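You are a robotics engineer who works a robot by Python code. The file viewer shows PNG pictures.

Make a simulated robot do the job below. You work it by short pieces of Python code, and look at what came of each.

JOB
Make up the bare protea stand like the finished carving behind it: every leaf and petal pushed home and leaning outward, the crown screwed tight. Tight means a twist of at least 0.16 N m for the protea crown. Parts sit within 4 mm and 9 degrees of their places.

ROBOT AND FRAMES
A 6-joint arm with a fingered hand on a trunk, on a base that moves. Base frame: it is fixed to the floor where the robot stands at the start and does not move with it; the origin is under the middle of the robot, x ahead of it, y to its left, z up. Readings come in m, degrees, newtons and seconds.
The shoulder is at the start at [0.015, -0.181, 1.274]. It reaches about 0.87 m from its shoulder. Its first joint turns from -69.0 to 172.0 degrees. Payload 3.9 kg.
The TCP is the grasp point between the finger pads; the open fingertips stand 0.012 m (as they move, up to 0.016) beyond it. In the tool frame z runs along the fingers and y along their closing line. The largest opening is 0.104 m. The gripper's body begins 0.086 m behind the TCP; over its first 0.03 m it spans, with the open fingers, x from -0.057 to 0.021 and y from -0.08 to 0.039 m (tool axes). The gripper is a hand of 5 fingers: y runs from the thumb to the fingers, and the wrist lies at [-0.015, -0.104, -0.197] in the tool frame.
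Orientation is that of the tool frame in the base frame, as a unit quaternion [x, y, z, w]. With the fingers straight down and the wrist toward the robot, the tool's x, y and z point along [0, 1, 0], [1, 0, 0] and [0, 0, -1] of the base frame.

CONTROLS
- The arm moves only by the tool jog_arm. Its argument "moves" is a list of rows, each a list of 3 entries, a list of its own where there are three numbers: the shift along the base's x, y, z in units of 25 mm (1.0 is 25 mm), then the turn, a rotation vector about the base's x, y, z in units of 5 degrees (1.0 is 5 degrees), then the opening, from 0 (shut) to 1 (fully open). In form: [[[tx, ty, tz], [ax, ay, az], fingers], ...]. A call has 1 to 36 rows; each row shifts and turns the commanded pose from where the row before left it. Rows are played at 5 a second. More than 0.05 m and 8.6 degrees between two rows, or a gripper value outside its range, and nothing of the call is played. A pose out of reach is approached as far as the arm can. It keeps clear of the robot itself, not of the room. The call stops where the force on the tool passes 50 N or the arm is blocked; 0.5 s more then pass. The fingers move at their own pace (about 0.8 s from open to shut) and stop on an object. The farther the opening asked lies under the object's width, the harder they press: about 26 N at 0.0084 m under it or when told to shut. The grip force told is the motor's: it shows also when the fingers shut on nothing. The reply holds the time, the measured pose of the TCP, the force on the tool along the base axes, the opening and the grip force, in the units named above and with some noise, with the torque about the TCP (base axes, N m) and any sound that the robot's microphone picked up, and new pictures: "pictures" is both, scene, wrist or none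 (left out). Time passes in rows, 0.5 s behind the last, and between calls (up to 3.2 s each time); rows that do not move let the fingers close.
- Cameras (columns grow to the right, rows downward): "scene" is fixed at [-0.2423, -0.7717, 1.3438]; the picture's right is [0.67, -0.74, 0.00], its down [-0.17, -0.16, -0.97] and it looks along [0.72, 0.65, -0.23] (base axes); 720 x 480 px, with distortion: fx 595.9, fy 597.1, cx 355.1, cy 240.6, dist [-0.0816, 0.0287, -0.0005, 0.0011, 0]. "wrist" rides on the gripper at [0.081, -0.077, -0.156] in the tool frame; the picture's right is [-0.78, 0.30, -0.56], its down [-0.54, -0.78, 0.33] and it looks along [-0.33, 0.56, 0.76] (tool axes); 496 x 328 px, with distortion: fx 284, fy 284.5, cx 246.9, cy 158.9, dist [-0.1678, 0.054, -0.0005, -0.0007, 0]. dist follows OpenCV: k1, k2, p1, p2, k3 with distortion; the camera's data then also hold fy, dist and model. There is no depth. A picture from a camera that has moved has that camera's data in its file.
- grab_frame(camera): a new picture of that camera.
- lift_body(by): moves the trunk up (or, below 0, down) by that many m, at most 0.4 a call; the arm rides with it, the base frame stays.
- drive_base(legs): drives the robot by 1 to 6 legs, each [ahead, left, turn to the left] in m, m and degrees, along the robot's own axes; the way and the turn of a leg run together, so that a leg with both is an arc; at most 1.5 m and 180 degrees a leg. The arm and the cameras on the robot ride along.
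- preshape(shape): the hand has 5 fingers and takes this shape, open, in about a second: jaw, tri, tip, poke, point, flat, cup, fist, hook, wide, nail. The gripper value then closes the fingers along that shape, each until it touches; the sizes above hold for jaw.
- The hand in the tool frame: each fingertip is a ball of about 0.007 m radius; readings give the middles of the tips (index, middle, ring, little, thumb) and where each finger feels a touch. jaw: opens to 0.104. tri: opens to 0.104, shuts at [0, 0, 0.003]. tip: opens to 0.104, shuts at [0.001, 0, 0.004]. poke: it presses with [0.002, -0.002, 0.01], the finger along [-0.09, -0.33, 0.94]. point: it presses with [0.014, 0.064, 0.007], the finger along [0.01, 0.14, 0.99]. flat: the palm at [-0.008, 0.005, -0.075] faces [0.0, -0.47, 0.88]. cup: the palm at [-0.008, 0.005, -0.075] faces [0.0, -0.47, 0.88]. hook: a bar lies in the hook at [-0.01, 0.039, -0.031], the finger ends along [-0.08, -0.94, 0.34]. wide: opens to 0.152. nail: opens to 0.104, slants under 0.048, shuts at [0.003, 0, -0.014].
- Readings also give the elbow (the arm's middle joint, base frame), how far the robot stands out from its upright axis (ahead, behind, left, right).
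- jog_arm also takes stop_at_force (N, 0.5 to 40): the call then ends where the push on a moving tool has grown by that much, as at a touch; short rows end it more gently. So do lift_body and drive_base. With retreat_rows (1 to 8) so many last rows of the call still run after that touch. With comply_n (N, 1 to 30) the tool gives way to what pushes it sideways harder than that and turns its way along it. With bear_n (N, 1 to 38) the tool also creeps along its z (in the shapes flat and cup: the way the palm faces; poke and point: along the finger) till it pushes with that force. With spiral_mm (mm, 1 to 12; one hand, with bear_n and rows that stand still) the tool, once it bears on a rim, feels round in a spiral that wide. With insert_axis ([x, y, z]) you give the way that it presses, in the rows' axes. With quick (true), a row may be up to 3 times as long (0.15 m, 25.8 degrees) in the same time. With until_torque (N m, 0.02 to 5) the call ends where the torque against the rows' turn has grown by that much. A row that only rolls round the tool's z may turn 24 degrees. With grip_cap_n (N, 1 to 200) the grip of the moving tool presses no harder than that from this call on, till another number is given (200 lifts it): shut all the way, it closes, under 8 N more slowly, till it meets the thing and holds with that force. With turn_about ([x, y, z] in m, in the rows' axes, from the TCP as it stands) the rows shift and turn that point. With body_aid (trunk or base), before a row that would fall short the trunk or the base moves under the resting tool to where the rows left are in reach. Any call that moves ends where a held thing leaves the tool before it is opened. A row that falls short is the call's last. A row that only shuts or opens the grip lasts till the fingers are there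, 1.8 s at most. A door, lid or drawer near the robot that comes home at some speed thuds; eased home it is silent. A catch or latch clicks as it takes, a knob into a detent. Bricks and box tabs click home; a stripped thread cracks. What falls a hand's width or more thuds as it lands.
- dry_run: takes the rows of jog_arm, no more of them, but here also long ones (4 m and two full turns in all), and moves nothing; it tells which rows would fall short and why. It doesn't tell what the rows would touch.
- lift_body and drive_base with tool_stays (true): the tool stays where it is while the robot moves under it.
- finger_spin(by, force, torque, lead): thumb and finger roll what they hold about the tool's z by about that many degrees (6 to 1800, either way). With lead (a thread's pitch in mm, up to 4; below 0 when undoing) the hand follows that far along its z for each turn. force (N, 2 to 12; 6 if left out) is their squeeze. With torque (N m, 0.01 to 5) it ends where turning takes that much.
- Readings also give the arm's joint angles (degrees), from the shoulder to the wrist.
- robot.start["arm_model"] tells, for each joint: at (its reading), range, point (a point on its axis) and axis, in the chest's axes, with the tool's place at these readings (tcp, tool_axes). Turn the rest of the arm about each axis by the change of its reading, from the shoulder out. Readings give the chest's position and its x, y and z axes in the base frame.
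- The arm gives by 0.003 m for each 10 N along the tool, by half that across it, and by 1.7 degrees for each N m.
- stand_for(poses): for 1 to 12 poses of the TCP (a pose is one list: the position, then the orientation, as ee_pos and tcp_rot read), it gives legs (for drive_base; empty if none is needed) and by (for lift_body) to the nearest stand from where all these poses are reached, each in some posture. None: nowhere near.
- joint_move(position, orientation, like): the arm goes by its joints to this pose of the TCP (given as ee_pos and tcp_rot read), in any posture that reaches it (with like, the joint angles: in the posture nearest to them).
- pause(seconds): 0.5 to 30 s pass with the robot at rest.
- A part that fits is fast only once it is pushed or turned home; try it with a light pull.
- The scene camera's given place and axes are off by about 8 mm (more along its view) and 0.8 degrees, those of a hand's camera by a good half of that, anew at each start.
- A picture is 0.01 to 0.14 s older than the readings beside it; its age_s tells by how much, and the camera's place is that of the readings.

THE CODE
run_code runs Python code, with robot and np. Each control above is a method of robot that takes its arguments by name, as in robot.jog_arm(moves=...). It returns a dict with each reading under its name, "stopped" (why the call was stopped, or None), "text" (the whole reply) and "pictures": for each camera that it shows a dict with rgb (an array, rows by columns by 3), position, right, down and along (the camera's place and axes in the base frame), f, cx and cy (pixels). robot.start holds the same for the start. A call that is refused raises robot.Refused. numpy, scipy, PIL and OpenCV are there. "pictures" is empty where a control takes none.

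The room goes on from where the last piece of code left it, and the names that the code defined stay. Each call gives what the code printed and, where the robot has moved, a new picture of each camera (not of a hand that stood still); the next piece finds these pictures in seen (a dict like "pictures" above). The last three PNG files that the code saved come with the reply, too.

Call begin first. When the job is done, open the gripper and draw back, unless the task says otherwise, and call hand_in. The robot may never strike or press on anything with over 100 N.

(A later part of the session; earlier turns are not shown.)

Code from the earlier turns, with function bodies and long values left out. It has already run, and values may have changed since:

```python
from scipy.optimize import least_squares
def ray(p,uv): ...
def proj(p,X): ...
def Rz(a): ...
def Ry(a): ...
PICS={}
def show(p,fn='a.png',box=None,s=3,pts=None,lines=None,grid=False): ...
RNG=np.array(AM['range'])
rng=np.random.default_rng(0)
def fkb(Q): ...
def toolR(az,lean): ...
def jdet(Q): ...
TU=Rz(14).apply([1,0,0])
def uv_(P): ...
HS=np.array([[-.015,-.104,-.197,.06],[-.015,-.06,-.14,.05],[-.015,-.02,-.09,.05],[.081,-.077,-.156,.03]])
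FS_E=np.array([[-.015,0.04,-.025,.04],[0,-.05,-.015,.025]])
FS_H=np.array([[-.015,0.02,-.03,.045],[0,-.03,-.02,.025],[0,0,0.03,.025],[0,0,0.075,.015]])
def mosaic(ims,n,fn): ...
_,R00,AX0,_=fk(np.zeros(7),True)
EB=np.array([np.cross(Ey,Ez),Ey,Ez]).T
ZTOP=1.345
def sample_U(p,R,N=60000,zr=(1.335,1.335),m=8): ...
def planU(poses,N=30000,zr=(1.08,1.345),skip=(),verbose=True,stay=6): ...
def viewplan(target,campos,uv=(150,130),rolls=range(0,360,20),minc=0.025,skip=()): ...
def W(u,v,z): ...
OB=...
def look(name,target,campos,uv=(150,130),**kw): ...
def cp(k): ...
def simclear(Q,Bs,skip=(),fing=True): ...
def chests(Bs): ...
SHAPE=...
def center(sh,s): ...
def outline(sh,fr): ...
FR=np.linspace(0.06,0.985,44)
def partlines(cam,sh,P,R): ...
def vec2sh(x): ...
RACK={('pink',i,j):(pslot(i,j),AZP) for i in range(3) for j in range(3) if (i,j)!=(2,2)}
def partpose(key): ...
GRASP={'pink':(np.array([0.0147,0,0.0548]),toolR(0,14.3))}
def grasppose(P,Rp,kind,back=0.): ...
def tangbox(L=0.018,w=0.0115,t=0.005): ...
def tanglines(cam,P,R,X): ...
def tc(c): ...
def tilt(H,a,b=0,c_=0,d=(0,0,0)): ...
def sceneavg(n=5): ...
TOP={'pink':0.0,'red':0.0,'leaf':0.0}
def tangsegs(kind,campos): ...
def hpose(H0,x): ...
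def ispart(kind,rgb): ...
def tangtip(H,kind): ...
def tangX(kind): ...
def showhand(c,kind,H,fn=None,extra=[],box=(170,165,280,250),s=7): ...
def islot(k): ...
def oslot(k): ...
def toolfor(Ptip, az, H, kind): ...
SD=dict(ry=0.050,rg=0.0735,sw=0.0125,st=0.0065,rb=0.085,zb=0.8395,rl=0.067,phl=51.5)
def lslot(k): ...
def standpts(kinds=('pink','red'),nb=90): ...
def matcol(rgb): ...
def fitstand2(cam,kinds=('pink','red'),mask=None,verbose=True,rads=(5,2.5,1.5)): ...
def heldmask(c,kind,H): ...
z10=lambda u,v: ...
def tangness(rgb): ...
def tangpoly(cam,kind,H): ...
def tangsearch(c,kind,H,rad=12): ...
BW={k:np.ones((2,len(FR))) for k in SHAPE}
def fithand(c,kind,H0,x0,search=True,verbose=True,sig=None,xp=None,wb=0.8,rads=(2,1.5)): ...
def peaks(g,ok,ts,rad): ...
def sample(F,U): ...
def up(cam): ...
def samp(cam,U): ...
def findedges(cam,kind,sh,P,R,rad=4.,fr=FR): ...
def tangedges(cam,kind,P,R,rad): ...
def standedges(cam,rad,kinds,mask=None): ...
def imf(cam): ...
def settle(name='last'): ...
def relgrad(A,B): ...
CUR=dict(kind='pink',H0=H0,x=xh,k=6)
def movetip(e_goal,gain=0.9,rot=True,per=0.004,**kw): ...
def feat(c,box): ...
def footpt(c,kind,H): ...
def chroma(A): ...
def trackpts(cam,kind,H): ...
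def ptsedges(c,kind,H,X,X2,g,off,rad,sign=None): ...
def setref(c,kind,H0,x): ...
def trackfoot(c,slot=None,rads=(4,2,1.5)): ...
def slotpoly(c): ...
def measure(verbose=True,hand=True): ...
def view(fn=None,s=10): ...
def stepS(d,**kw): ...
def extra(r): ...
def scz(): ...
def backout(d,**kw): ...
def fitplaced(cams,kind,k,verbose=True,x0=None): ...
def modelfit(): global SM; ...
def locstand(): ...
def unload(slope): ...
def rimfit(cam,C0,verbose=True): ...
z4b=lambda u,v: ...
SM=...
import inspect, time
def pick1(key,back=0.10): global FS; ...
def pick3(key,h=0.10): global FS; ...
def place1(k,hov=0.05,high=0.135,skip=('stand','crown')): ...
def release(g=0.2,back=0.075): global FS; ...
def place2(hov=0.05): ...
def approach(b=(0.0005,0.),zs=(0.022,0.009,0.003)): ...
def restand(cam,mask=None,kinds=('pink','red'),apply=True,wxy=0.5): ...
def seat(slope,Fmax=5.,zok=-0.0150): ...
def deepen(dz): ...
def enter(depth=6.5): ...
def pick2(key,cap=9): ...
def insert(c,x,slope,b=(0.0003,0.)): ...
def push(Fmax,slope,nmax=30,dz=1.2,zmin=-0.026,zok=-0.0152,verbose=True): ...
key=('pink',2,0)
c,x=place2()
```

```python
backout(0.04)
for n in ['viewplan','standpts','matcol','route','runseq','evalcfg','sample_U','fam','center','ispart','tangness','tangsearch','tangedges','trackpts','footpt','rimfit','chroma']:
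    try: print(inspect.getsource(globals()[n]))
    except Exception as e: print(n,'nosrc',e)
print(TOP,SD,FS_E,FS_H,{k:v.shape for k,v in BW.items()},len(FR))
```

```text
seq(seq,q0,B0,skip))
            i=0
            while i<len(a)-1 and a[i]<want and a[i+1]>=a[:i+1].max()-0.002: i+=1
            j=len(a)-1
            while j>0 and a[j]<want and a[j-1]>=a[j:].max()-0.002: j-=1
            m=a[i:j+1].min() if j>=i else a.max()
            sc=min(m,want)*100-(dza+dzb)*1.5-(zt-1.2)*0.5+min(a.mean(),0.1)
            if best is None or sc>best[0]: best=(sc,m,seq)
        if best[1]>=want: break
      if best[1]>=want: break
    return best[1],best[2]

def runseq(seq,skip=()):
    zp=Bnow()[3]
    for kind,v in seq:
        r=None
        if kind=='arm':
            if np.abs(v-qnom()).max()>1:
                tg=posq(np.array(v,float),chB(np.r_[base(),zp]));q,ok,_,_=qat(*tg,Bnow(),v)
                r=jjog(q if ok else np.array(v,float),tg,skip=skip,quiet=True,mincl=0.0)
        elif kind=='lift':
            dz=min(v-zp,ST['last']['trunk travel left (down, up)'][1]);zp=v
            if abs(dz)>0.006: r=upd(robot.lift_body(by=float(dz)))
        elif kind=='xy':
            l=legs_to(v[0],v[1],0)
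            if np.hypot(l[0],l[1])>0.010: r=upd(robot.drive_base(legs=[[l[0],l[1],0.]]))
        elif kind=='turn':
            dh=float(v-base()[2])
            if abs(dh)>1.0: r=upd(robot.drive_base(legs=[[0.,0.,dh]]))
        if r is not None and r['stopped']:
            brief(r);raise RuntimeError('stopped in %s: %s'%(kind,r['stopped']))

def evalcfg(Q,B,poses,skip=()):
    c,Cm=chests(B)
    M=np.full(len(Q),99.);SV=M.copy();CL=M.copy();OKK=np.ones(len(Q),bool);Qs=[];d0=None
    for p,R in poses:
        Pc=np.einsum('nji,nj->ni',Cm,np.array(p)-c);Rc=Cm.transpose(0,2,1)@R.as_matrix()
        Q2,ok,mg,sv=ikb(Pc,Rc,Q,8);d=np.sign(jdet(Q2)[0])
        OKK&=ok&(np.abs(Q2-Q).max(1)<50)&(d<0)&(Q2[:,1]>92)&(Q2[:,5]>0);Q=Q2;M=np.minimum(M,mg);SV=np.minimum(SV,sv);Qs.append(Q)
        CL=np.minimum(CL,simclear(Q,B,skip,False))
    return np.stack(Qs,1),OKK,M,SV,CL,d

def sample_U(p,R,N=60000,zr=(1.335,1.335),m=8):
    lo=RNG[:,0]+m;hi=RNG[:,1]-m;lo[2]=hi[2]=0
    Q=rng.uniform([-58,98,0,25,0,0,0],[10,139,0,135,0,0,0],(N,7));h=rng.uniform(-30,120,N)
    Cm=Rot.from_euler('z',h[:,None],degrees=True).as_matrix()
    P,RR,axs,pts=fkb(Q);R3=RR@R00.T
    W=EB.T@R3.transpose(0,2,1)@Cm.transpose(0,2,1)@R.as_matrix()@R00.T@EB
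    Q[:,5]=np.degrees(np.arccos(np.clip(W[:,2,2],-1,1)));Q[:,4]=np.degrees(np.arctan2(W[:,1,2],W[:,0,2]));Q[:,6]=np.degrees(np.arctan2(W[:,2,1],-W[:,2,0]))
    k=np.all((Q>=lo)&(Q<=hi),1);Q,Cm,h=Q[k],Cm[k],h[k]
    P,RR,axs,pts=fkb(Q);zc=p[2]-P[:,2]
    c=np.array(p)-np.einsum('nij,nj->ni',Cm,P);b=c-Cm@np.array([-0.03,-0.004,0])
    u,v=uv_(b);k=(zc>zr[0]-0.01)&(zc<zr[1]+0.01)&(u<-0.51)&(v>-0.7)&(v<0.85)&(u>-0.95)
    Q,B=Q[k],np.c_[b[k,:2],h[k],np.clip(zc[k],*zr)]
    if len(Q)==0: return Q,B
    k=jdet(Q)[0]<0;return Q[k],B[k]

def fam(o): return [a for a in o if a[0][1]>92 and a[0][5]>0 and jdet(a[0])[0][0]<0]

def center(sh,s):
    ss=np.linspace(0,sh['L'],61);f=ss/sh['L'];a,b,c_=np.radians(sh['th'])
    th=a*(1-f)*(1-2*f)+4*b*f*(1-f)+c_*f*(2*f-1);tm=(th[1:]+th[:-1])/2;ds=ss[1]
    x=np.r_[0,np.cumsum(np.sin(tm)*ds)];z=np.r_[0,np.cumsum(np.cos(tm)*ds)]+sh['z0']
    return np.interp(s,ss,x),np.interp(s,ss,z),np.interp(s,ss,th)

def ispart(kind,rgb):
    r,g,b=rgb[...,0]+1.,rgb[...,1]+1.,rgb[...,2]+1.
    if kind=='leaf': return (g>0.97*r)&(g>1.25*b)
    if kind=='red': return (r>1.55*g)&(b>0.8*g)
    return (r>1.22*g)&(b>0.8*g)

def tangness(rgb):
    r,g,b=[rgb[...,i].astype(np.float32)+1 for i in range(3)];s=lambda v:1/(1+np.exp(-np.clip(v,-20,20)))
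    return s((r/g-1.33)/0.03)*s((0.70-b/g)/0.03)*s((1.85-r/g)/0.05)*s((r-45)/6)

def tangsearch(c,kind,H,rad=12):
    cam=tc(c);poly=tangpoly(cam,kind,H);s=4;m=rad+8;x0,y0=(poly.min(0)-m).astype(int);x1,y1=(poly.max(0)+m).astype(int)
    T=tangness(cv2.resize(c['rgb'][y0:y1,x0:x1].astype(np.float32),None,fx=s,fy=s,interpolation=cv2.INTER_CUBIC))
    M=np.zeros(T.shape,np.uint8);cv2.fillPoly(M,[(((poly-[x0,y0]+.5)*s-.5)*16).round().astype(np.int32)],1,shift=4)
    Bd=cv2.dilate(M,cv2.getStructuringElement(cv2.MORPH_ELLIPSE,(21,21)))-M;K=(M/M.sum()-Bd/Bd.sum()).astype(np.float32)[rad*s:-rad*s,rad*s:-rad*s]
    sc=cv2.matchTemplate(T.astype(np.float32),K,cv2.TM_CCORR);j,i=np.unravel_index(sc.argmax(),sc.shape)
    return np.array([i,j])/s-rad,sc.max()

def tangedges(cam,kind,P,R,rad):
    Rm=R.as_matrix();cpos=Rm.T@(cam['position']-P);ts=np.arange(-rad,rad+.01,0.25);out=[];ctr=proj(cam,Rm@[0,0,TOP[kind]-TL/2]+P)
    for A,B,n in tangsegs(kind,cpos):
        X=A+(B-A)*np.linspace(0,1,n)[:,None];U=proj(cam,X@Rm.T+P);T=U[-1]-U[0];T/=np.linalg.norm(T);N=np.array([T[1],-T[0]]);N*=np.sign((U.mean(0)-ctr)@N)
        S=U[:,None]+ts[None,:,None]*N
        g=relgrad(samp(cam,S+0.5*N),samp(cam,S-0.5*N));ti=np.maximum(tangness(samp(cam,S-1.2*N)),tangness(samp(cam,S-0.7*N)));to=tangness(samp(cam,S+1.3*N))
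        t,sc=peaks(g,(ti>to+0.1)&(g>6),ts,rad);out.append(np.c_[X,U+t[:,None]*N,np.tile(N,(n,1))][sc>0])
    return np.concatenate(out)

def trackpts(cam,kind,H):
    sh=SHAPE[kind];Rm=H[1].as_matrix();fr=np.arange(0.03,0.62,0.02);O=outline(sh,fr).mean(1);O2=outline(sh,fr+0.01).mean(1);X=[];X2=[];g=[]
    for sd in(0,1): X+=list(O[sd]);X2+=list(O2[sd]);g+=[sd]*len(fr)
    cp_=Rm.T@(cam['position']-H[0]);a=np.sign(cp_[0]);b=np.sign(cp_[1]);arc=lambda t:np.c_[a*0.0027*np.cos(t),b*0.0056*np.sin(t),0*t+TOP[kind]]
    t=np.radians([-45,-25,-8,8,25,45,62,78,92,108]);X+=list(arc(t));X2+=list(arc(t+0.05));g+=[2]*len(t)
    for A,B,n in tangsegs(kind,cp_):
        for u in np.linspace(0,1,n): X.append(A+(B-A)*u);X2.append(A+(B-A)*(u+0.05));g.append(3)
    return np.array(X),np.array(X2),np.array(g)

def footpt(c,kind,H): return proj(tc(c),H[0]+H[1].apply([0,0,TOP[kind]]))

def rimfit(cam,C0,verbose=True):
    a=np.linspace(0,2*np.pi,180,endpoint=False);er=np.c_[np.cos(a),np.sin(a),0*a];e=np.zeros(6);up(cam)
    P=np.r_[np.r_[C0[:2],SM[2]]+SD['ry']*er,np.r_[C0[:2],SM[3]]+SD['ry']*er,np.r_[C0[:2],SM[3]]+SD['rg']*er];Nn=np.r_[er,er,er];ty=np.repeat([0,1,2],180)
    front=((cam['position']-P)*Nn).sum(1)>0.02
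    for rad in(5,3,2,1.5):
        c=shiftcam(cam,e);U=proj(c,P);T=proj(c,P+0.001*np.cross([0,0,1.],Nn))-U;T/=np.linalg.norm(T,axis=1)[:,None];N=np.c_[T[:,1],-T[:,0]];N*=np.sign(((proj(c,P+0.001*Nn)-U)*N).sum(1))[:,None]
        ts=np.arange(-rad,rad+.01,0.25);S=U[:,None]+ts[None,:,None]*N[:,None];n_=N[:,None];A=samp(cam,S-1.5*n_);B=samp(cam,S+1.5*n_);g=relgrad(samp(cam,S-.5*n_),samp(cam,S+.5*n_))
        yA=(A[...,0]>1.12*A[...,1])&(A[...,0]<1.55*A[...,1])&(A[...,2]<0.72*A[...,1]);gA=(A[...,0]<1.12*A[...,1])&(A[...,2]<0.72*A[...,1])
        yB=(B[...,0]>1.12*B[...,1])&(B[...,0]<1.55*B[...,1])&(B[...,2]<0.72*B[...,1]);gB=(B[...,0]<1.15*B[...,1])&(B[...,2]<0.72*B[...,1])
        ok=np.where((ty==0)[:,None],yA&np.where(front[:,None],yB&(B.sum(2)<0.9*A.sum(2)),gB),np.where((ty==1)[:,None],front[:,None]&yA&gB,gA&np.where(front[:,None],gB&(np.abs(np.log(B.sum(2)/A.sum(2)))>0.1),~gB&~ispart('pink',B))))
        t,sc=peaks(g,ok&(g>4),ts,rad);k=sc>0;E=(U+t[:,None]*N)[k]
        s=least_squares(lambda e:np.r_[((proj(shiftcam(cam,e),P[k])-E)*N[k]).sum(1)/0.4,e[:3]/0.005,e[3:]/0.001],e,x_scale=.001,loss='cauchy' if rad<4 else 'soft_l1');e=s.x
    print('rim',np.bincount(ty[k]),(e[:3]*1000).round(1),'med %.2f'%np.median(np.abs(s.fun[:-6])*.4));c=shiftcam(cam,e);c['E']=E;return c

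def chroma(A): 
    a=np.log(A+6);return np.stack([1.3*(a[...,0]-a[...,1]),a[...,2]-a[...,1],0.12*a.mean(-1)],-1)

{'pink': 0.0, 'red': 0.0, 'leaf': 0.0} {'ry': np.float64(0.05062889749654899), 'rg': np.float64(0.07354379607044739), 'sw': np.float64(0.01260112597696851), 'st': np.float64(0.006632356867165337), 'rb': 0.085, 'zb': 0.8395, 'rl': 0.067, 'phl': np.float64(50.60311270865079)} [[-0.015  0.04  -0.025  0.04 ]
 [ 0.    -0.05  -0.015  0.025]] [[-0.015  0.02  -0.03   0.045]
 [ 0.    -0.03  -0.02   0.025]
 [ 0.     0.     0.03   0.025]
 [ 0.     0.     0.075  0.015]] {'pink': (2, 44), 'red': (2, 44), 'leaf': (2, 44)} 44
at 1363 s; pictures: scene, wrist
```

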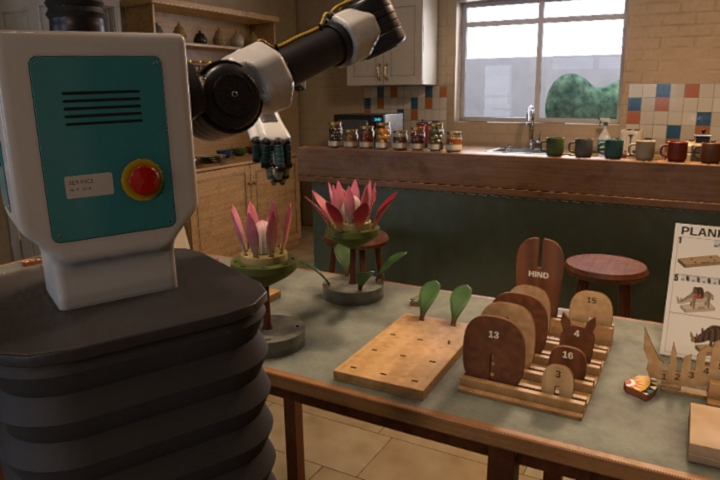

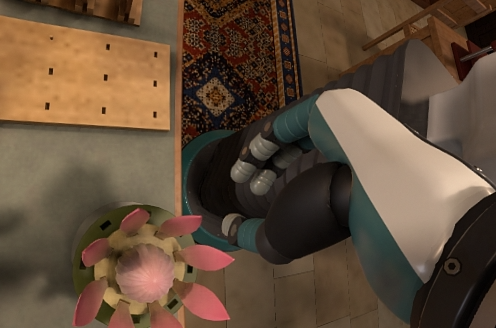

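```python
print(HS,ZTOP)
OB['pink']=('b',0.21,0.37,-0.40,-0.235,0.915);OB['crown']=('c',0,0,0.076,1.128)
FS=FS_E
for k in RACK:
    if k[0]=='leaf': print(k,np.round(uv_(RACK[k][0]),3))
look('o1',W(0,0,1.05),W(-0.13,-0.19,1.13),uv=(130,160))
c1=rimfit(cp('o1'),SM[:2]);show(c1,'a.png',(0,40,260,300),5)
```

```text
[[-0.015 -0.104 -0.197  0.06 ]
 [-0.015 -0.06  -0.14   0.05 ]
 [-0.015 -0.02  -0.09   0.05 ]
 [ 0.081 -0.077 -0.156  0.03 ]] 1.345
('leaf', 'P', 0) [ 0.24  -0.276]
('leaf', 'P', 1) [ 0.241 -0.356]
('leaf', 'R', 0) [0.257 0.297]
('leaf', 'R', 1) [0.255 0.218]
no view o1
Traceback (most recent call last):
  File "code122", line 8, in <module>
    c1=rimfit(cp('o1'),SM[:2]);show(c1,'a.png',(0,40,260,300),5)
              ~~^^^^^^
  File "code32", line 4, in cp
    def cp(k): return corr(PICS[k],XC)
                           ~~~~^^^
KeyError: 'o1'
at 1363 s; pictures: none, as the robot has not moved
```

```python
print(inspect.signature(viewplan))
t0=time.time()
for cp_ in [W(-0.15,-0.22,1.16),W(-0.22,-0.1,1.16),W(-0.05,-0.25,1.16),W(-0.2,0.15,1.17),W(-0.02,0.25,1.17)]:
    for uv in [(130,160),(150,80)]:
        print(np.round(uv_(cp_),2),uv,end=' ');vp=viewplan(W(0,0,1.05),cp_,uv)
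        if vp is None: print(None)
print(time.time()-t0)
```

```text
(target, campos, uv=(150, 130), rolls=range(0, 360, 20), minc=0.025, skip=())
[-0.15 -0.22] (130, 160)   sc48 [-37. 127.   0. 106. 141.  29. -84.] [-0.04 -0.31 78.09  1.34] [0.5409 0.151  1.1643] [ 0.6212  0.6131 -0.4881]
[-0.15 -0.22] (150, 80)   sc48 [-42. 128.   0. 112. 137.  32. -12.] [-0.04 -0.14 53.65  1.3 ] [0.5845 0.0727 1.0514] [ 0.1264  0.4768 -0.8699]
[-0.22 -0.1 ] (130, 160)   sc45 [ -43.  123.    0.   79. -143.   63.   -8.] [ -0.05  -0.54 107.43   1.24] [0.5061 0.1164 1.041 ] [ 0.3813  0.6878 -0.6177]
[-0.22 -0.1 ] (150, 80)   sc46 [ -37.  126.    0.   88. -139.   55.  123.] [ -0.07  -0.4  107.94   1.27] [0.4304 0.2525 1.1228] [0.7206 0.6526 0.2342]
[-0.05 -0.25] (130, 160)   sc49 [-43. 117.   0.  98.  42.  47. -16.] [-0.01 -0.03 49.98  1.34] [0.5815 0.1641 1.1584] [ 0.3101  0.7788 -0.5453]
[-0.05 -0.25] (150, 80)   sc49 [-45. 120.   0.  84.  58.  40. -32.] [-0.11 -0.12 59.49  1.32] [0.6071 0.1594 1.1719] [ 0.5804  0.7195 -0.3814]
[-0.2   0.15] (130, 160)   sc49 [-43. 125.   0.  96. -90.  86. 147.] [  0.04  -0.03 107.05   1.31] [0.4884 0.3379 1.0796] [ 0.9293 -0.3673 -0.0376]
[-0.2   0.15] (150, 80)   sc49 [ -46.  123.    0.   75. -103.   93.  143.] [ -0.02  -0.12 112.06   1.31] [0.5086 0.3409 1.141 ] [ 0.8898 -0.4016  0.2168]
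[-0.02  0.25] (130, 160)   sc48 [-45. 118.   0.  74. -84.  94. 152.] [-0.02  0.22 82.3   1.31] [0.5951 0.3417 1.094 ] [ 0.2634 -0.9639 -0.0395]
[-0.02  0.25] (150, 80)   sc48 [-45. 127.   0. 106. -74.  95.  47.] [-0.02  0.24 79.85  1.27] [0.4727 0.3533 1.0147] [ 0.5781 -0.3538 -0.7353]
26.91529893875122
at 1363 s; pictures: none, as the robot has not moved
```

```python
look('o1',W(0,0,1.05),W(-0.06,-0.26,1.16),uv=(130,160),minc=0.03)
c1=rimfit(cp('o1'),SM[:2]);show(c1,'a.png',(0,30,260,300),4)
look('o2',W(0,0,1.05),W(-0.03,0.26,1.16),uv=(130,160),minc=0.03)
c2=rimfit(cp('o2'),SM[:2]);show(c2,'b.png',(0,30,260,300),4)
```

```text
sc49 [-44. 125.   0. 107.  87.  47.  29.] [ 0.04 -0.11 49.55  1.27] [0.6292 0.1179 1.0782] [-0.1532  0.7028 -0.6946]
route clearance 0.050 [('lift', 1.34), ('xy', [0.04, -0.11]), ('turn', 49.55), ('lift', 1.27)]
  left over [-0.0025  0.0011 -0.0002] 0.2
t1375 p [0.6304 0.117  1.0761] F [0.4, -0.1, 0.2] T [0.01, -0.04, 0.01] gap 0.021 gf 0.1 J [-45.7, 122.9, 0.0, 104.5, 83.4, 46.7, 31.9] 
rim [86 65 65] [-1.4 -1.4  1.8] med 0.18
  sc47 [-42. 127.   0.  82. -81.  95. 152.] [-0.    0.24 76.67  1.27] [0.5879 0.3514 1.0886] [ 0.3137 -0.9495  0.0108]
route clearance 0.045 [('lift', 1.27), ('xy', [-0.0, 0.24]), ('turn', 76.67), ('lift', 1.27)]
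  left over [-0.0005 -0.0034 -0.0014] 0.5
t1391 p [0.5862 0.3506 1.0891] F [-0.8, -0.1, 0.4] T [0.01, -0.01, -0.01] gap 0.021 gf 0.0 J [-43.7, 128.8, 0.0, 80.3, -79.0, 95.1, 151.2] 
rim [83 72 82] [-1.4  0.2  3.4] med 0.19
at 1391 s; pictures: scene, wrist, a.png, b.png
```

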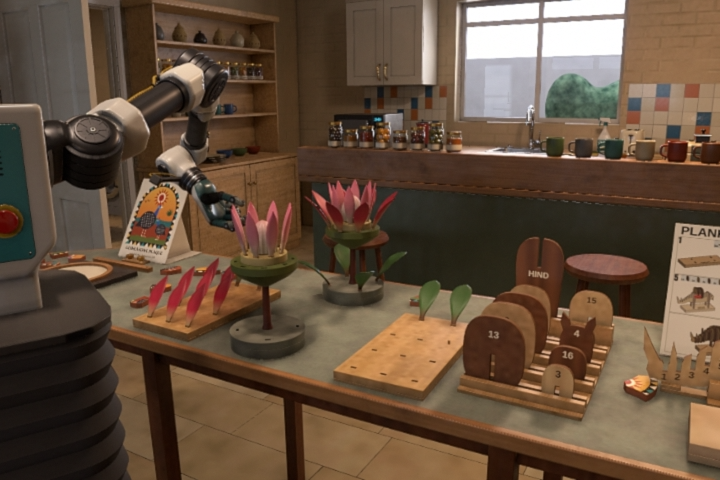

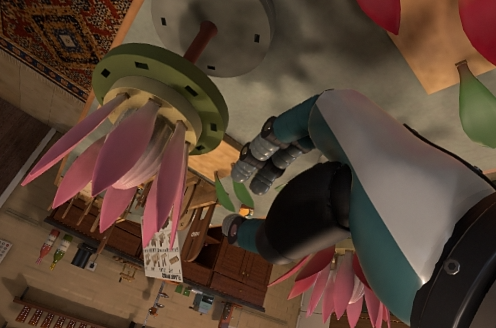

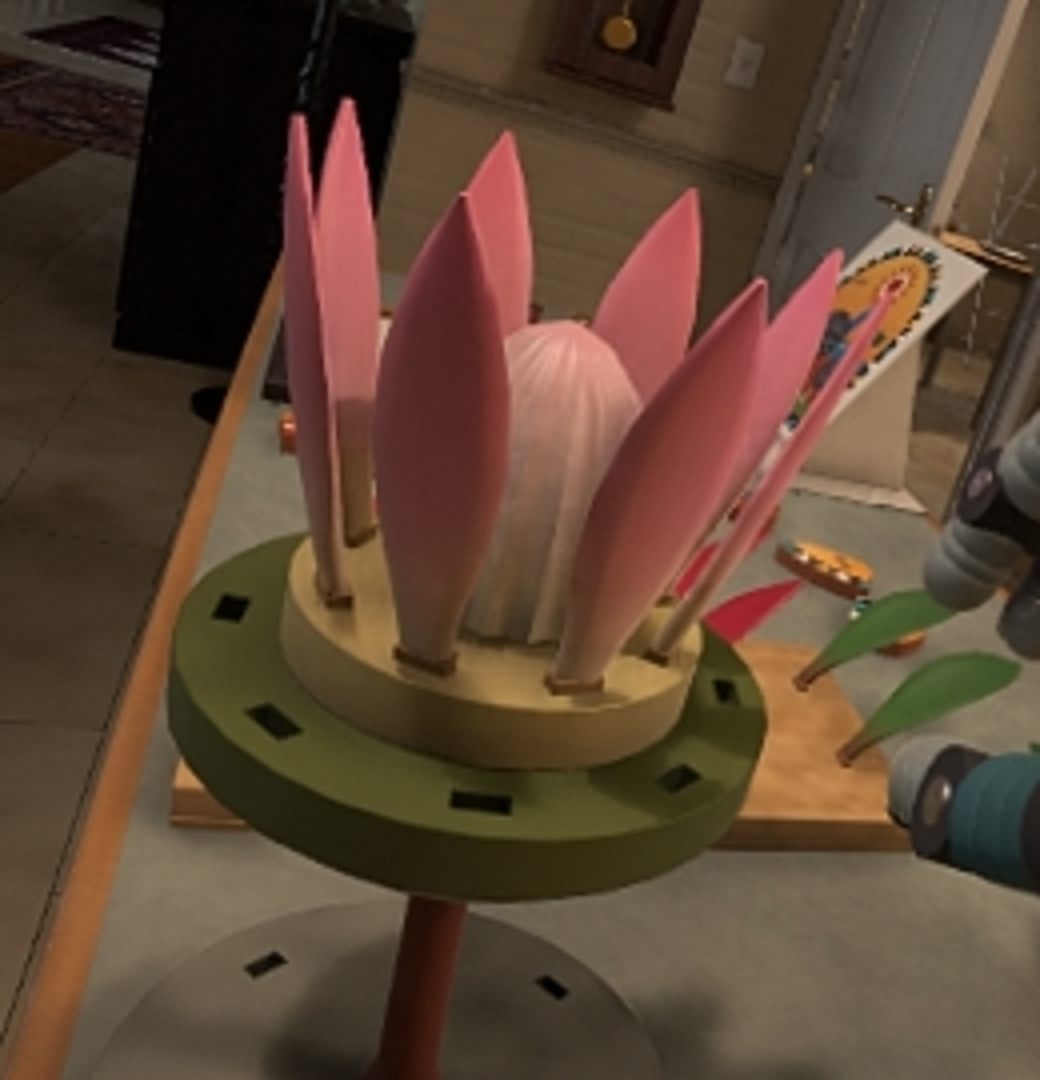

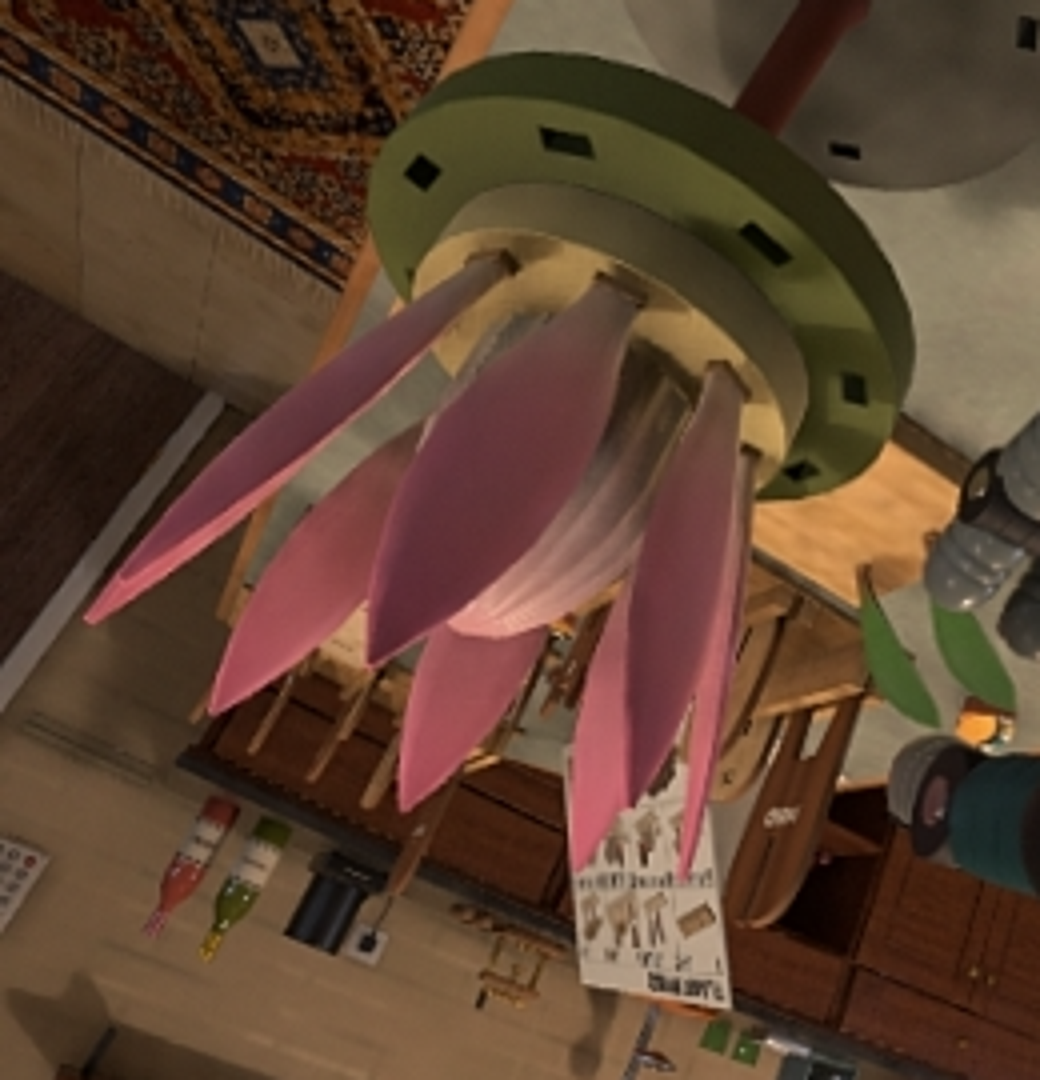

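```python
for k in range(8): fitplaced([c1,c2],'pink',k,x0=[0,0,2.5,0,0,0])
ims=[]
for n in ('m1','m2','k1','k2'):
    c=cp(n);print(n,np.round(uv_(c['position']),2),c['position'][2].round(2));ims.append(show(c,None,(0,0,330,328),2))
mosaic(ims,2,'a.png')
```

```text
pink 0 offset mm/deg [-0.9  0.5  4.9 -0.4  0.9 -2.2] [31, 60] med 0.34
pink 1 offset mm/deg [ 0.8 -0.6  3.4  3.2 -0.4 13.9] [40, 42] med 0.13
pink 2 offset mm/deg [ 4.9 -1.4  2.2 -1.9 -2.4 -4.1] [33, 37] med 0.23
pink 3 offset mm/deg [ 1.9 -0.1  5.5 -7.1 -4.2 -2.6] [16, 84] med 0.25
pink 4 offset mm/deg [-0.2 -0.  -1.8  2.  -0.7  4.7] [33, 79] med 0.37
pink 5 offset mm/deg [ 0.  -0.3  2.8  1.3 -0.8 -1.5] [22, 57] med 0.18
pink 6 offset mm/deg [-0.4  0.3  4.7  0.5  0.9  0.6] [18, 46] med 0.31
pink 7 offset mm/deg [ -0.4   4.1   4.6  -1.    0.7 -13.1] [53, 46] med 0.58
m1 [ 0.2  -0.11] 1.26
m2 [0.2  0.15] 1.23
k1 [-0.02 -0.21] 1.23
k2 [-0.13 -0.2 ] 1.21
at 1391 s; pictures: a.png
```

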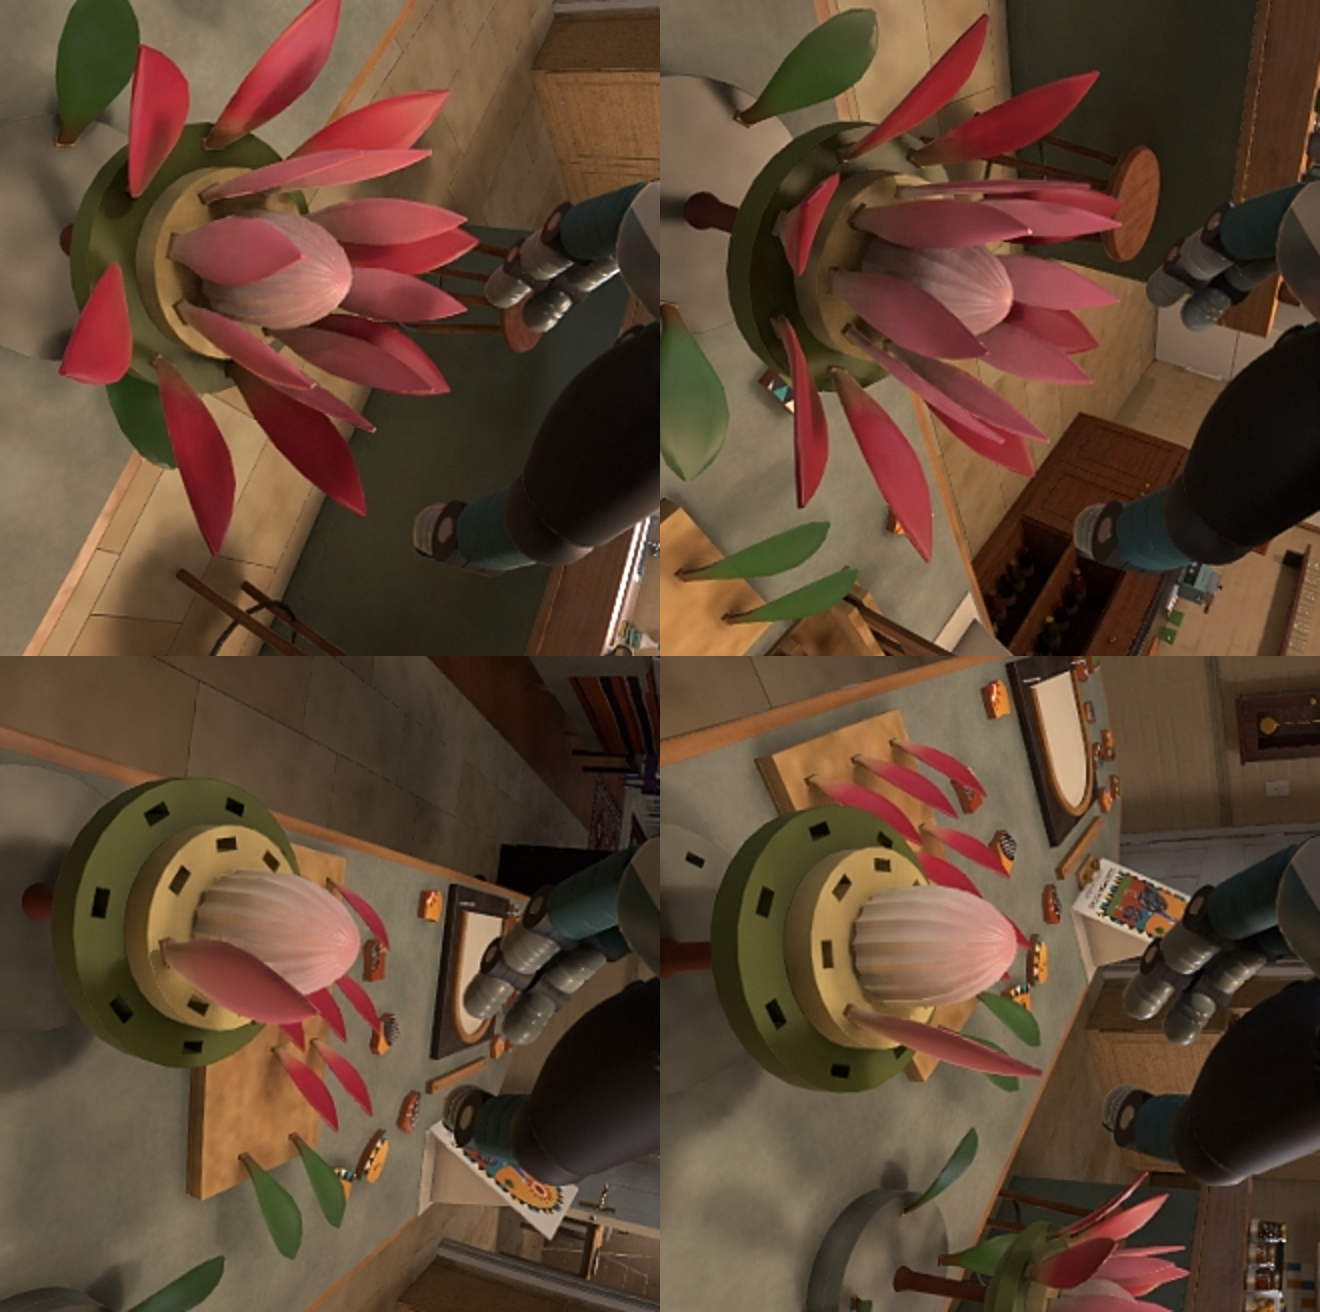

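```python
T1=np.array([(297,115),(348,98),(465,195),(507,132),(693,189),(762,281),(838,251),(890,283)])/4-0.375+[0,30]
T2=np.array([(88,622),(212,714),(372,666),(402,811),(581,874),(630,807),(686,879)])/4-0.375+[0,30]
tipl=outline(SHAPE['pink'],np.array([1.])).mean((0,1))[0];print(tipl)
for k in range(8):
    S,az=islot(k);X=S+Rz(az).apply(tipl+[0,0,0.0027]);u1=proj(c1,X);u2=proj(c2,X)
    a=T1[np.argmin(np.linalg.norm(T1-u1,axis=1))];b=T2[np.argmin(np.linalg.norm(T2-u2,axis=1))]
    s=least_squares(lambda y:np.r_[proj(c1,y)-a,proj(c2,y)-b],X)
    print(k,(a-u1).round(1),(b-u2).round(1),(Rz(-az).apply(s.x-X)*1000).round(1),np.abs(s.fun).max().round(1))
```

```text
[0.0251 0.     0.1   ]
0 [ 0.2 -0.9] [0.6 1.6] [0.8 1.1 1.1] 0.2
1 [ 0.4 -0.8] [0.1 2.2] [ 0.6 -0.2  1.3] 0.3
2 [-0.4 -0.9] [-0.5  2.1] [ 0.  -0.1  1.2] 0.8
3 [ 0.6 -1.7] [-9.9 11.7] [-9.5 20.1  5.5] 2.8
4 [-0.2 -2.6] [-1.5  1.2] [ 0.1 -1.1  1.7] 0.3
5 [-1.8 -3.5] [-2.3 -0.2] [-2.2 -3.1  1.4] 0.2
6 [ 1.6 -2.4] [-0.6  0.7] [0.1 0.3 1.7] 0.9
7 [ 1.2 -4.2] [0.6 1.5] [-0.8  2.9  2.7] 1.1
at 1391 s; pictures: none, as the robot has not moved
```

```python
sc=seen['scene']
for B,uv in [((0.09,-0.06,77.8),(270,300)),((0.09,-0.06,77.8),(272,400)),((0.06,-0.21,93),(380,350)),((0.08,-0.2,91.8),(390,365)),((0.08,-0.2,91.8),(13,365)),((0.05,-0.13,82.7),(309,385)),((0.0185,-0.0863,80.5),(251,360)),((-0.06,0.07,60.8),(107,315)),((-0.1228,0.1563,35.7),(56,280))]:
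    d=ray(sc,uv);n=np.array([d[1],-d[0]]);n/=np.linalg.norm(n);h=(sc['position'][:2]-B[:2])@n
    if h<0: n=-n;h=-h
    print('support %.3f dir in robot frame %.0f'%(h,(np.degrees(np.arctan2(n[1],n[0]))-B[2]+180)%360-180))
sh=SHAPE['leaf']
for s in np.arange(0,0.121,0.01): x_,z_,th=center(sh,s);print('s %.2f x %.3f z %.3f th %.0f w %.0f'%(s,x_,z_,np.degrees(th),np.interp(s/sh['L'],np.linspace(0,1,10),sh['w'])))
ims=[]
for n,key in (('o1',('leaf','R',1)),('o2',('leaf','P',0)),('m2',('leaf','P',0)),('k1',('leaf','R',1))):
    c=cp(n);u=proj(c,RACK[key][0]+[0.04,0.01,0.04]);L=[]
    for k in RACK:
        if k[0]=='leaf' and k[1]==key[1]: L+=partlines(c,sh,*partpose(k))
    ims.append(show(c,None,(u[0]-50,min(u[1]-45,238),u[0]+50,min(u[1]+45,328)),8,lines=L))
mosaic(ims,2,'a.png')
```

```text
support 0.194 dir in robot frame -117
support 0.191 dir in robot frame -117
support 0.241 dir in robot frame -143
support 0.247 dir in robot frame -143
support 0.161 dir in robot frame 73
support 0.225 dir in robot frame -126
support 0.206 dir in robot frame -118
support 0.172 dir in robot frame -85
support 0.201 dir in robot frame -55
s 0.00 x 0.000 z -0.000 th 34 w 6
s 0.01 x 0.006 z 0.008 th 34 w 7
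s 0.02 x 0.011 z 0.016 th 35 w 9
s 0.03 x 0.017 z 0.024 th 37 w 12
s 0.04 x 0.023 z 0.032 th 40 w 15
s 0.05 x 0.030 z 0.040 th 43 w 19
s 0.06 x 0.037 z 0.047 th 48 w 22
s 0.07 x 0.045 z 0.053 th 53 w 24
s 0.08 x 0.053 z 0.059 th 59 w 24
s 0.09 x 0.062 z 0.063 th 66 w 22
s 0.10 x 0.072 z 0.067 th 74 w 19
s 0.11 x 0.081 z 0.069 th 83 w 13
s 0.12 x 0.091 z 0.069 th 92 w 2
at 1391 s; pictures: a.png
```

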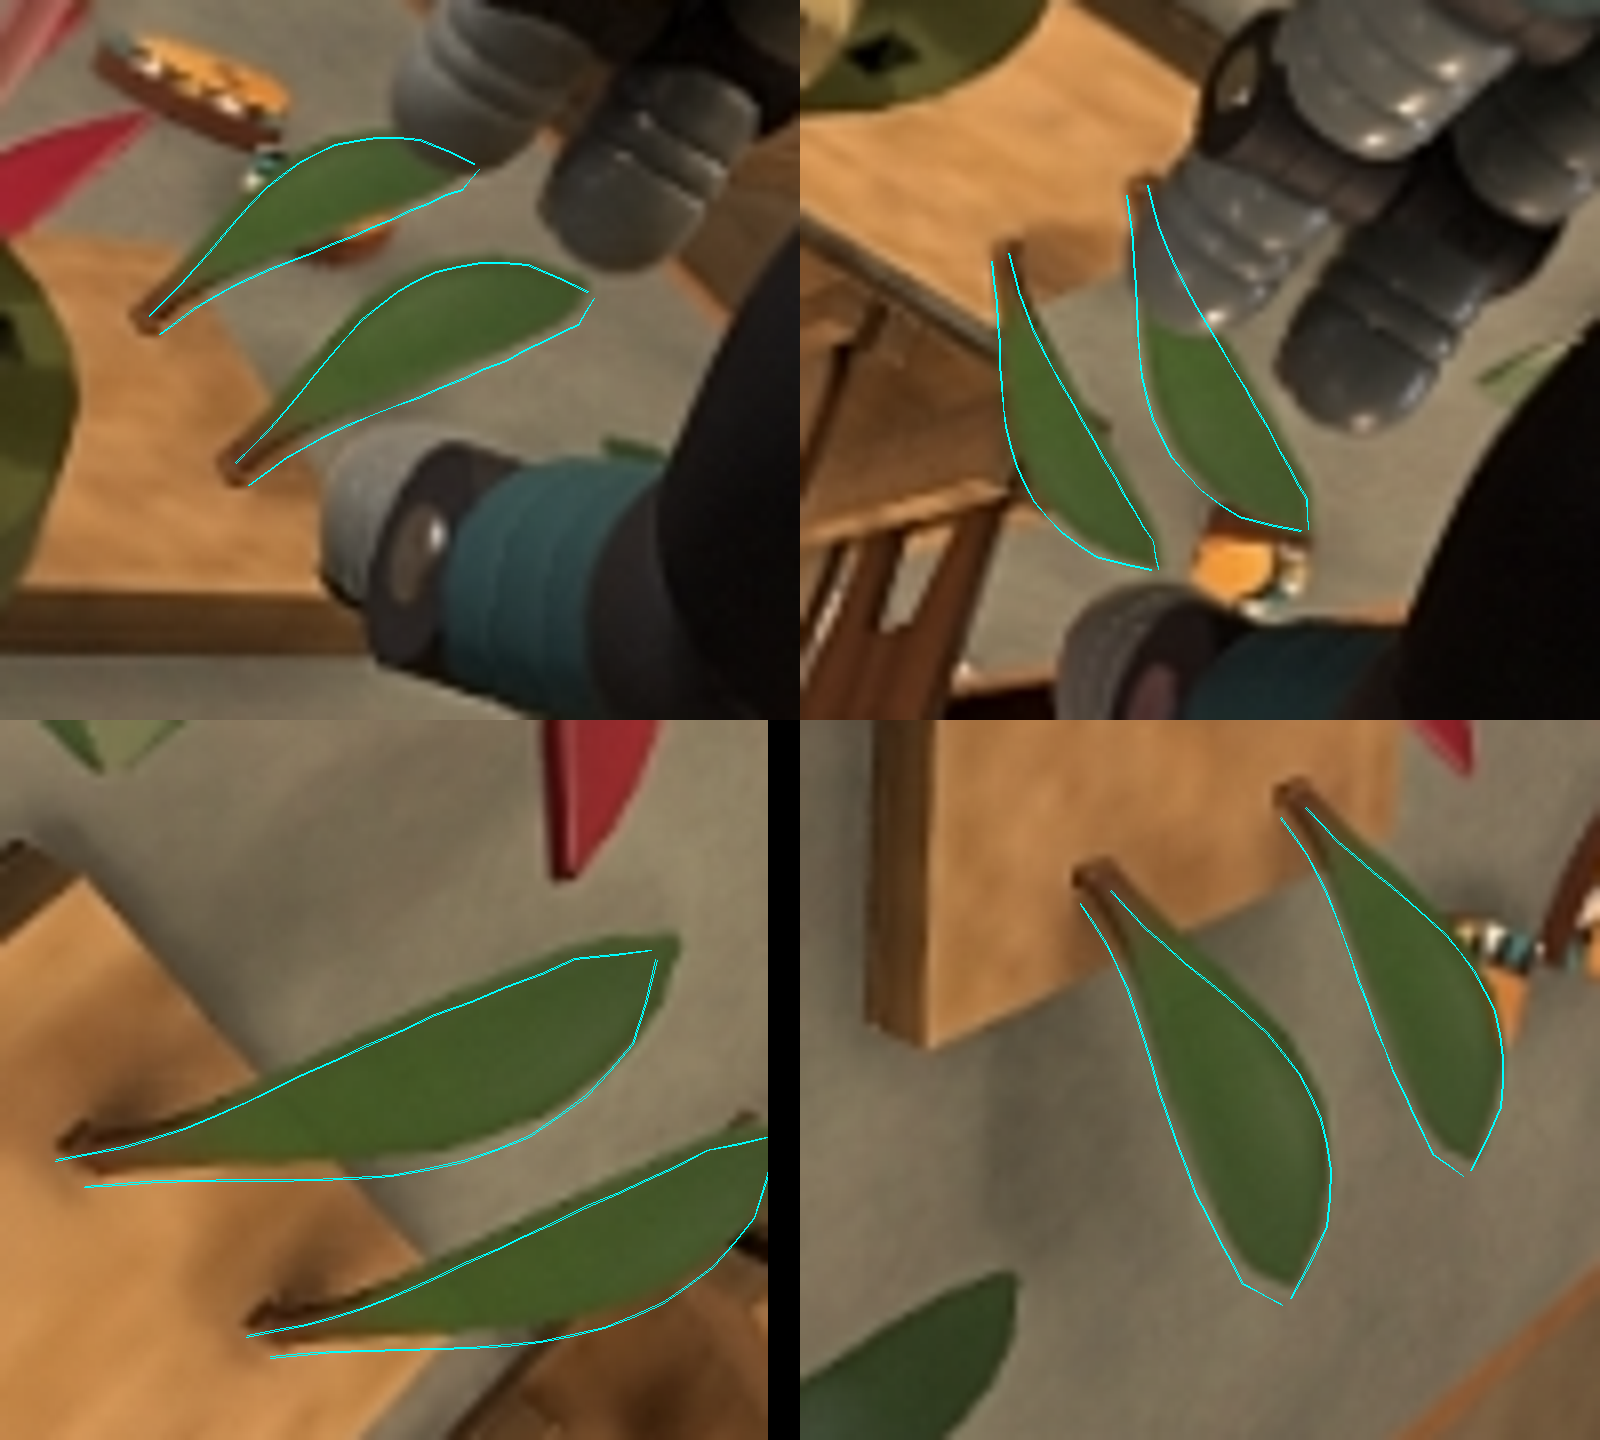

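```python
sc=PICS['now_s']
for uv in [(143,356),(163,360),(476,446),(517,452),(285,400),(305,404),(60,330),(200,352),(600,440)]:
    d=ray(sc,uv);u0,v0=uv_(sc['position']);du=d[:2]@TU[:2];t=(-0.11-u0)/du;X=sc['position']+t*d;print(uv,np.round(uv_(X),3),X[2].round(3))
UMAX=-0.51
exec(inspect.getsource(sample_U).replace("(u<-0.51)","(u<UMAX)"))
def leafway(P,Rp,r,z,lean): return P+Rp.apply([r,0,z]),Rp*toolR(0,lean)
GRASP['leaf']=(np.array([0.041,0,0.050]),toolR(0,46))
LW=[(0.078,0.135,35,0.7),(0.072,0.068,38,0.7),(0.055,0.060,43,0.45)]
OB['red']=('b',-0.07,0.23,0.17,0.36,0.925);OB['leafR']=('b',0.24,0.37,0.185,0.33,0.905)
FS=FS_E
for UMAX in(-0.51,-0.47,-0.44):
    print(UMAX)
    for key in [k for k in RACK if k[0]=='leaf']:
        P,Rp=partpose(key);g=grasppose(P,Rp,'leaf')
        poses=[g,(g[0]+[0,0,0.04],g[1]),(g[0]+[0,0,0.10],g[1])]+[leafway(P,Rp,*w[:3]) for w in LW[::-1]]
        print(key,end=' ');pl=planU(poses,skip=('pink','leafR','table'),zr=(1.0,1.345))
        if pl is None: print(None)
        else: print('     uv',np.round(uv_(pl['B'][:2]),2))
```

```text
(143, 356) [-0.11   0.271] 0.756
(163, 360) [-0.11   0.205] 0.76
(476, 446) [-0.11  -0.535] 0.761
(517, 452) [-0.11  -0.606] 0.77
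(285, 400) [-0.11  -0.136] 0.748
(305, 404) [-0.11  -0.184] 0.752
(60, 330) [-0.11   0.581] 0.76
(200, 352) [-0.11   0.088] 0.806
(600, 440) [-0.11  -0.732] 0.828
-0.51
('leaf', 'P', 0) None
('leaf', 'P', 1) None
('leaf', 'R', 0) None
('leaf', 'R', 1) None
-0.47
('leaf', 'P', 0) None
('leaf', 'P', 1) None
('leaf', 'R', 0) None
('leaf', 'R', 1) None
-0.44
('leaf', 'P', 0) None
('leaf', 'P', 1) None
('leaf', 'R', 0) None
('leaf', 'R', 1) None
at 1391 s; pictures: none, as the robot has not moved
```

```python
def sample_A(p,R,N=200000,zr=(0.95,1.345),m=6,lo3=(-60,20,15),hi3=(60,141,135),sg=1):
    lo=RNG[:,0]+m;hi=RNG[:,1]-m;lo[2]=hi[2]=0
    Q=np.zeros((N,7));Q[:,[0,1,3]]=rng.uniform(lo3,hi3,(N,3));B=np.c_[np.zeros((N,2)),rng.uniform(-30,150,N),rng.uniform(*zr,N)]
    c0,Cm=chests(B);P,RR,axs,pts=fkb(Q);R3=RR@R00.T
    Wm=EB.T@R3.transpose(0,2,1)@Cm.transpose(0,2,1)@R.as_matrix()@R00.T@EB
    Q[:,5]=sg*np.degrees(np.arccos(np.clip(Wm[:,2,2],-1,1)));Q[:,4]=np.degrees(np.arctan2(sg*Wm[:,1,2],sg*Wm[:,0,2]));Q[:,6]=np.degrees(np.arctan2(sg*Wm[:,2,1],-sg*Wm[:,2,0]))
    k=np.all((Q>=lo)&(Q<=hi),1);Q,B,c0,Cm=Q[k],B[k],c0[k],Cm[k]
    P,RR,axs,pts=fkb(Q);X=np.einsum('nij,nj->ni',Cm,P)+c0;k=np.abs(X[:,2]-p[2])<0.01;B[:,:2]=p[:2]-X[:,:2]
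    return Q[k],B[k]
for key in [('leaf','P',0),('leaf','R',1)]:
    P,Rp=partpose(key);g=grasppose(P,Rp,'leaf')
    for sg in(1,-1):
        Q,B=sample_A(*g,sg=sg);u,v=uv_(B[:,:2]);o=np.argsort(u);d,sv=jdet(Q);print(key,sg,len(Q))
        for i in o[[0,5,20,50,100,200]]: print('  ',Q[i].round(0),B[i].round(2),'u %.3f v %.2f det %d sv %.3f cl %.3f'%(u[i],v[i],np.sign(d[i]),sv[i],simclear(Q[i:i+1],B[i:i+1],('pink','leafR','table'),False)[0]))
```

```text
('leaf', 'P', 0) 1 3206
   [ -10.  110.    0.   24.  -58.  105. -166.] [ 0.22 -0.3  88.13  0.95] u -0.451 v -0.43 det -1 sv 0.027 cl -0.009
   [ -58.  120.    0.   19.  -16.   92. -164.] [ 0.24 -0.38 86.33  1.07] u -0.444 v -0.51 det -1 sv 0.019 cl 0.014
   [ -34.  108.    0.   41.  -44.   82. -160.] [ 0.23 -0.27 83.32  1.11] u -0.432 v -0.41 det -1 sv 0.039 cl 0.063
   [ -21.   98.    0.   35.  -57.   87. -152.] [ 0.28 -0.39 99.21  1.11] u -0.411 v -0.54 det -1 sv 0.019 cl 0.045
   [ -52.  129.    0.   27.  -17.   90. -152.] [ 0.32 -0.47 87.5   1.04] u -0.390 v -0.63 det -1 sv 0.033 cl -0.002
   [   3.   86.    0.   40.  -83.   91. -137.] [  0.37  -0.48 108.     1.15] u -0.348 v -0.64 det 1 sv 0.006 cl 0.045
('leaf', 'P', 0) -1 3508
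   [-28. 110.   0.  25. 136. -97.  15.] [ 0.16 -0.21 87.71  1.01] u -0.487 v -0.33 det 1 sv 0.002 cl 0.074
   [-41. 109.   0.  27. 144. -89.   9.] [ 0.14 -0.13 82.75  1.08] u -0.484 v -0.25 det 1 sv 0.003 cl 0.074
   [ 10.  89.   0.  23.  92. -98.  21.] [  0.19  -0.28 103.29   1.1 ] u -0.477 v -0.41 det -1 sv 0.000 cl 0.074
   [  26.   86.    0.   55.   83. -108.   32.] [ 0.16 -0.14 80.72  1.06] u -0.465 v -0.27 det -1 sv 0.004 cl 0.027
   [-15. 106.   0.  28. 120. -99.  -2.] [ 0.12  0.07 71.09  1.01] u -0.452 v -0.05 det 1 sv 0.002 cl 0.009
   [-55.  86.   0.  41. 141. -62.  20.] [  0.22  -0.2  104.01   1.3 ] u -0.427 v -0.33 det -1 sv 0.015 cl 0.074
('leaf', 'R', 1) 1 3103
   [ -56.  117.    0.   19.  -19.   92. -165.] [ 0.12  0.14 85.36  1.06] u -0.443 v 0.02 det -1 sv 0.018 cl -0.122
   [  23.   88.    0.   32.  -99.  104. -160.] [ 0.11  0.22 90.35  1.07] u -0.435 v 0.10 det 1 sv 0.005 cl -0.062
   [  23.   85.    0.   36. -101.  103. -157.] [ 0.12  0.21 89.21  1.1 ] u -0.425 v 0.09 det 1 sv 0.012 cl -0.122
   [  19.   91.    0.   52.  -90.  104. -150.] [ 0.13  0.27 79.8   1.05] u -0.399 v 0.14 det -1 sv 0.002 cl -0.156
   [  57.   44.    0.   30. -152.  100. -156.] [ 0.17  0.18 73.17  1.24] u -0.376 v 0.04 det 1 sv 0.043 cl -0.058
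   [  51.   32.    0.   43. -156.  104. -157.] [ 0.19  0.27 57.23  1.25] u -0.336 v 0.13 det 1 sv 0.068 cl -0.077
('leaf', 'R', 1) -1 3575
   [-39. 116.   0.  22. 148. -96.  12.] [ 0.04  0.32 80.65  1.02] u -0.473 v 0.21 det 1 sv 0.002 cl 0.008
   [  42.   84.    0.   22.   61. -106.   18.] [ 0.06  0.25 97.82  1.08] u -0.469 v 0.14 det 1 sv 0.003 cl 0.008
   [-32.  95.   0.  22. 130. -89.   9.] [ 0.04  0.36 91.35  1.13] u -0.465 v 0.26 det -1 sv 0.004 cl 0.008
   [  10.  100.    0.   55.  105. -101.   37.] [ 0.07  0.28 83.26  1.01] u -0.451 v 0.17 det 1 sv 0.013 cl -0.034
   [-37.  96.   0.  49. 128. -71.  28.] [ 0.08  0.32 88.2   1.22] u -0.433 v 0.21 det -1 sv 0.000 cl 0.008
   [  2.  76.   0.  49.  87. -85.  48.] [  0.15   0.13 101.53   1.24] u -0.407 v 0.00 det -1 sv 0.018 cl -0.032
at 1391 s; pictures: none, as the robot has not moved
```

```python
def legclear(Bxy):
    u,v=uv_(Bxy);return np.minimum(*[np.hypot(np.maximum(0,-0.12-u),np.maximum(0,np.abs(v-v0)-0.035)) for v0 in(0.238,-0.57)])-0.30
def rollR(lean,rho): return toolR(0,lean)*Ry(rho)
print(rollR(46,20).as_matrix().round(2))
for key in [('leaf','P',1),('leaf','P',0),('leaf','R',1),('leaf','R',0)]:
  P,Rp=partpose(key)
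  for lean in(40,46):
    row=[]
    for rho in(-45,-30,-15,0,15,30,45):
        R=Rp*rollR(lean,rho);p=P+Rp.apply([0.041,0,0.05])-R.apply([0,0,0.004]);best=None
        for sg in(1,):
            Q,B=sample_A(p,R,N=120000,sg=sg,lo3=(-60,92,20),hi3=(30,141,100),m=8);u,v=uv_(B[:,:2]);d,sv=jdet(Q);cl=simclear(Q,B,('pink','leafR','table'),False)
            k=(sv>0.04)&(cl>0.01)&(d<0)&(legclear(B[:,:2])>0.015)
            row.append('%d:%.3f'%(rho,u[k].min()) if k.any() else '%d:  -   '%rho)
    print(key,lean,' '.join(row))
```

```text
[[ 0.25  0.69 -0.68]
 [ 0.94 -0.    0.34]
 [ 0.24 -0.72 -0.65]]
('leaf', 'P', 1) 40 -45:-0.512 -30:-0.486 -15:-0.436 0:-0.462 15:  -    30:  -    45:  -   
('leaf', 'P', 1) 46 -45:-0.485 -30:-0.455 -15:-0.424 0:-0.409 15:  -    30:  -    45:  -   
('leaf', 'P', 0) 40 -45:  -    -30:  -    -15:-0.454 0:-0.461 15:-0.474 30:-0.501 45:  -   
('leaf', 'P', 0) 46 -45:  -    -30:  -    -15:-0.428 0:-0.432 15:-0.459 30:-0.470 45:  -   
('leaf', 'R', 1) 40 -45:-0.488 -30:-0.443 -15:-0.426 0:-0.383 15:  -    30:  -    45:  -   
('leaf', 'R', 1) 46 -45:-0.469 -30:-0.439 -15:-0.406 0:  -    15:  -    30:  -    45:  -   
('leaf', 'R', 0) 40 -45:-0.487 -30:-0.461 -15:-0.433 0:-0.443 15:-0.403 30:  -    45:  -   
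('leaf', 'R', 0) 46 -45:-0.476 -30:-0.433 -15:-0.414 0:-0.326 15:-0.294 30:  -    45:  -
at 1391 s; pictures: none, as the robot has not moved
```

```python
ims=[]
for n in PICS:
    p=PICS[n]
    if p['rgb'].shape[1]==720: print(n,p['tcp'][0].round(3),p['tcp'][1].as_matrix()[:,1].round(2))
for n in('hA','hB'):
    p=PICS[n];u=proj(p,p['tcp'][0]);ims.append(show(p,None,(u[0]-130,u[1]-230,u[0]+130,u[1]+130),3))
mosaic(ims,2,'a.png')
```

```text
s2 [0.418 0.162 1.218] [0.73 0.68 0.02]
s [0.551 0.228 1.05 ] [-0.44 -0.9  -0.  ]
s3 [0.553 0.228 1.136] [-0.61 -0.79 -0.  ]
t [0.581 0.166 1.149] [ 0.5  -0.85 -0.18]
now_s [0.568 0.161 1.168] [-0.49  0.85  0.18]
at 1391 s; pictures: a.png
```

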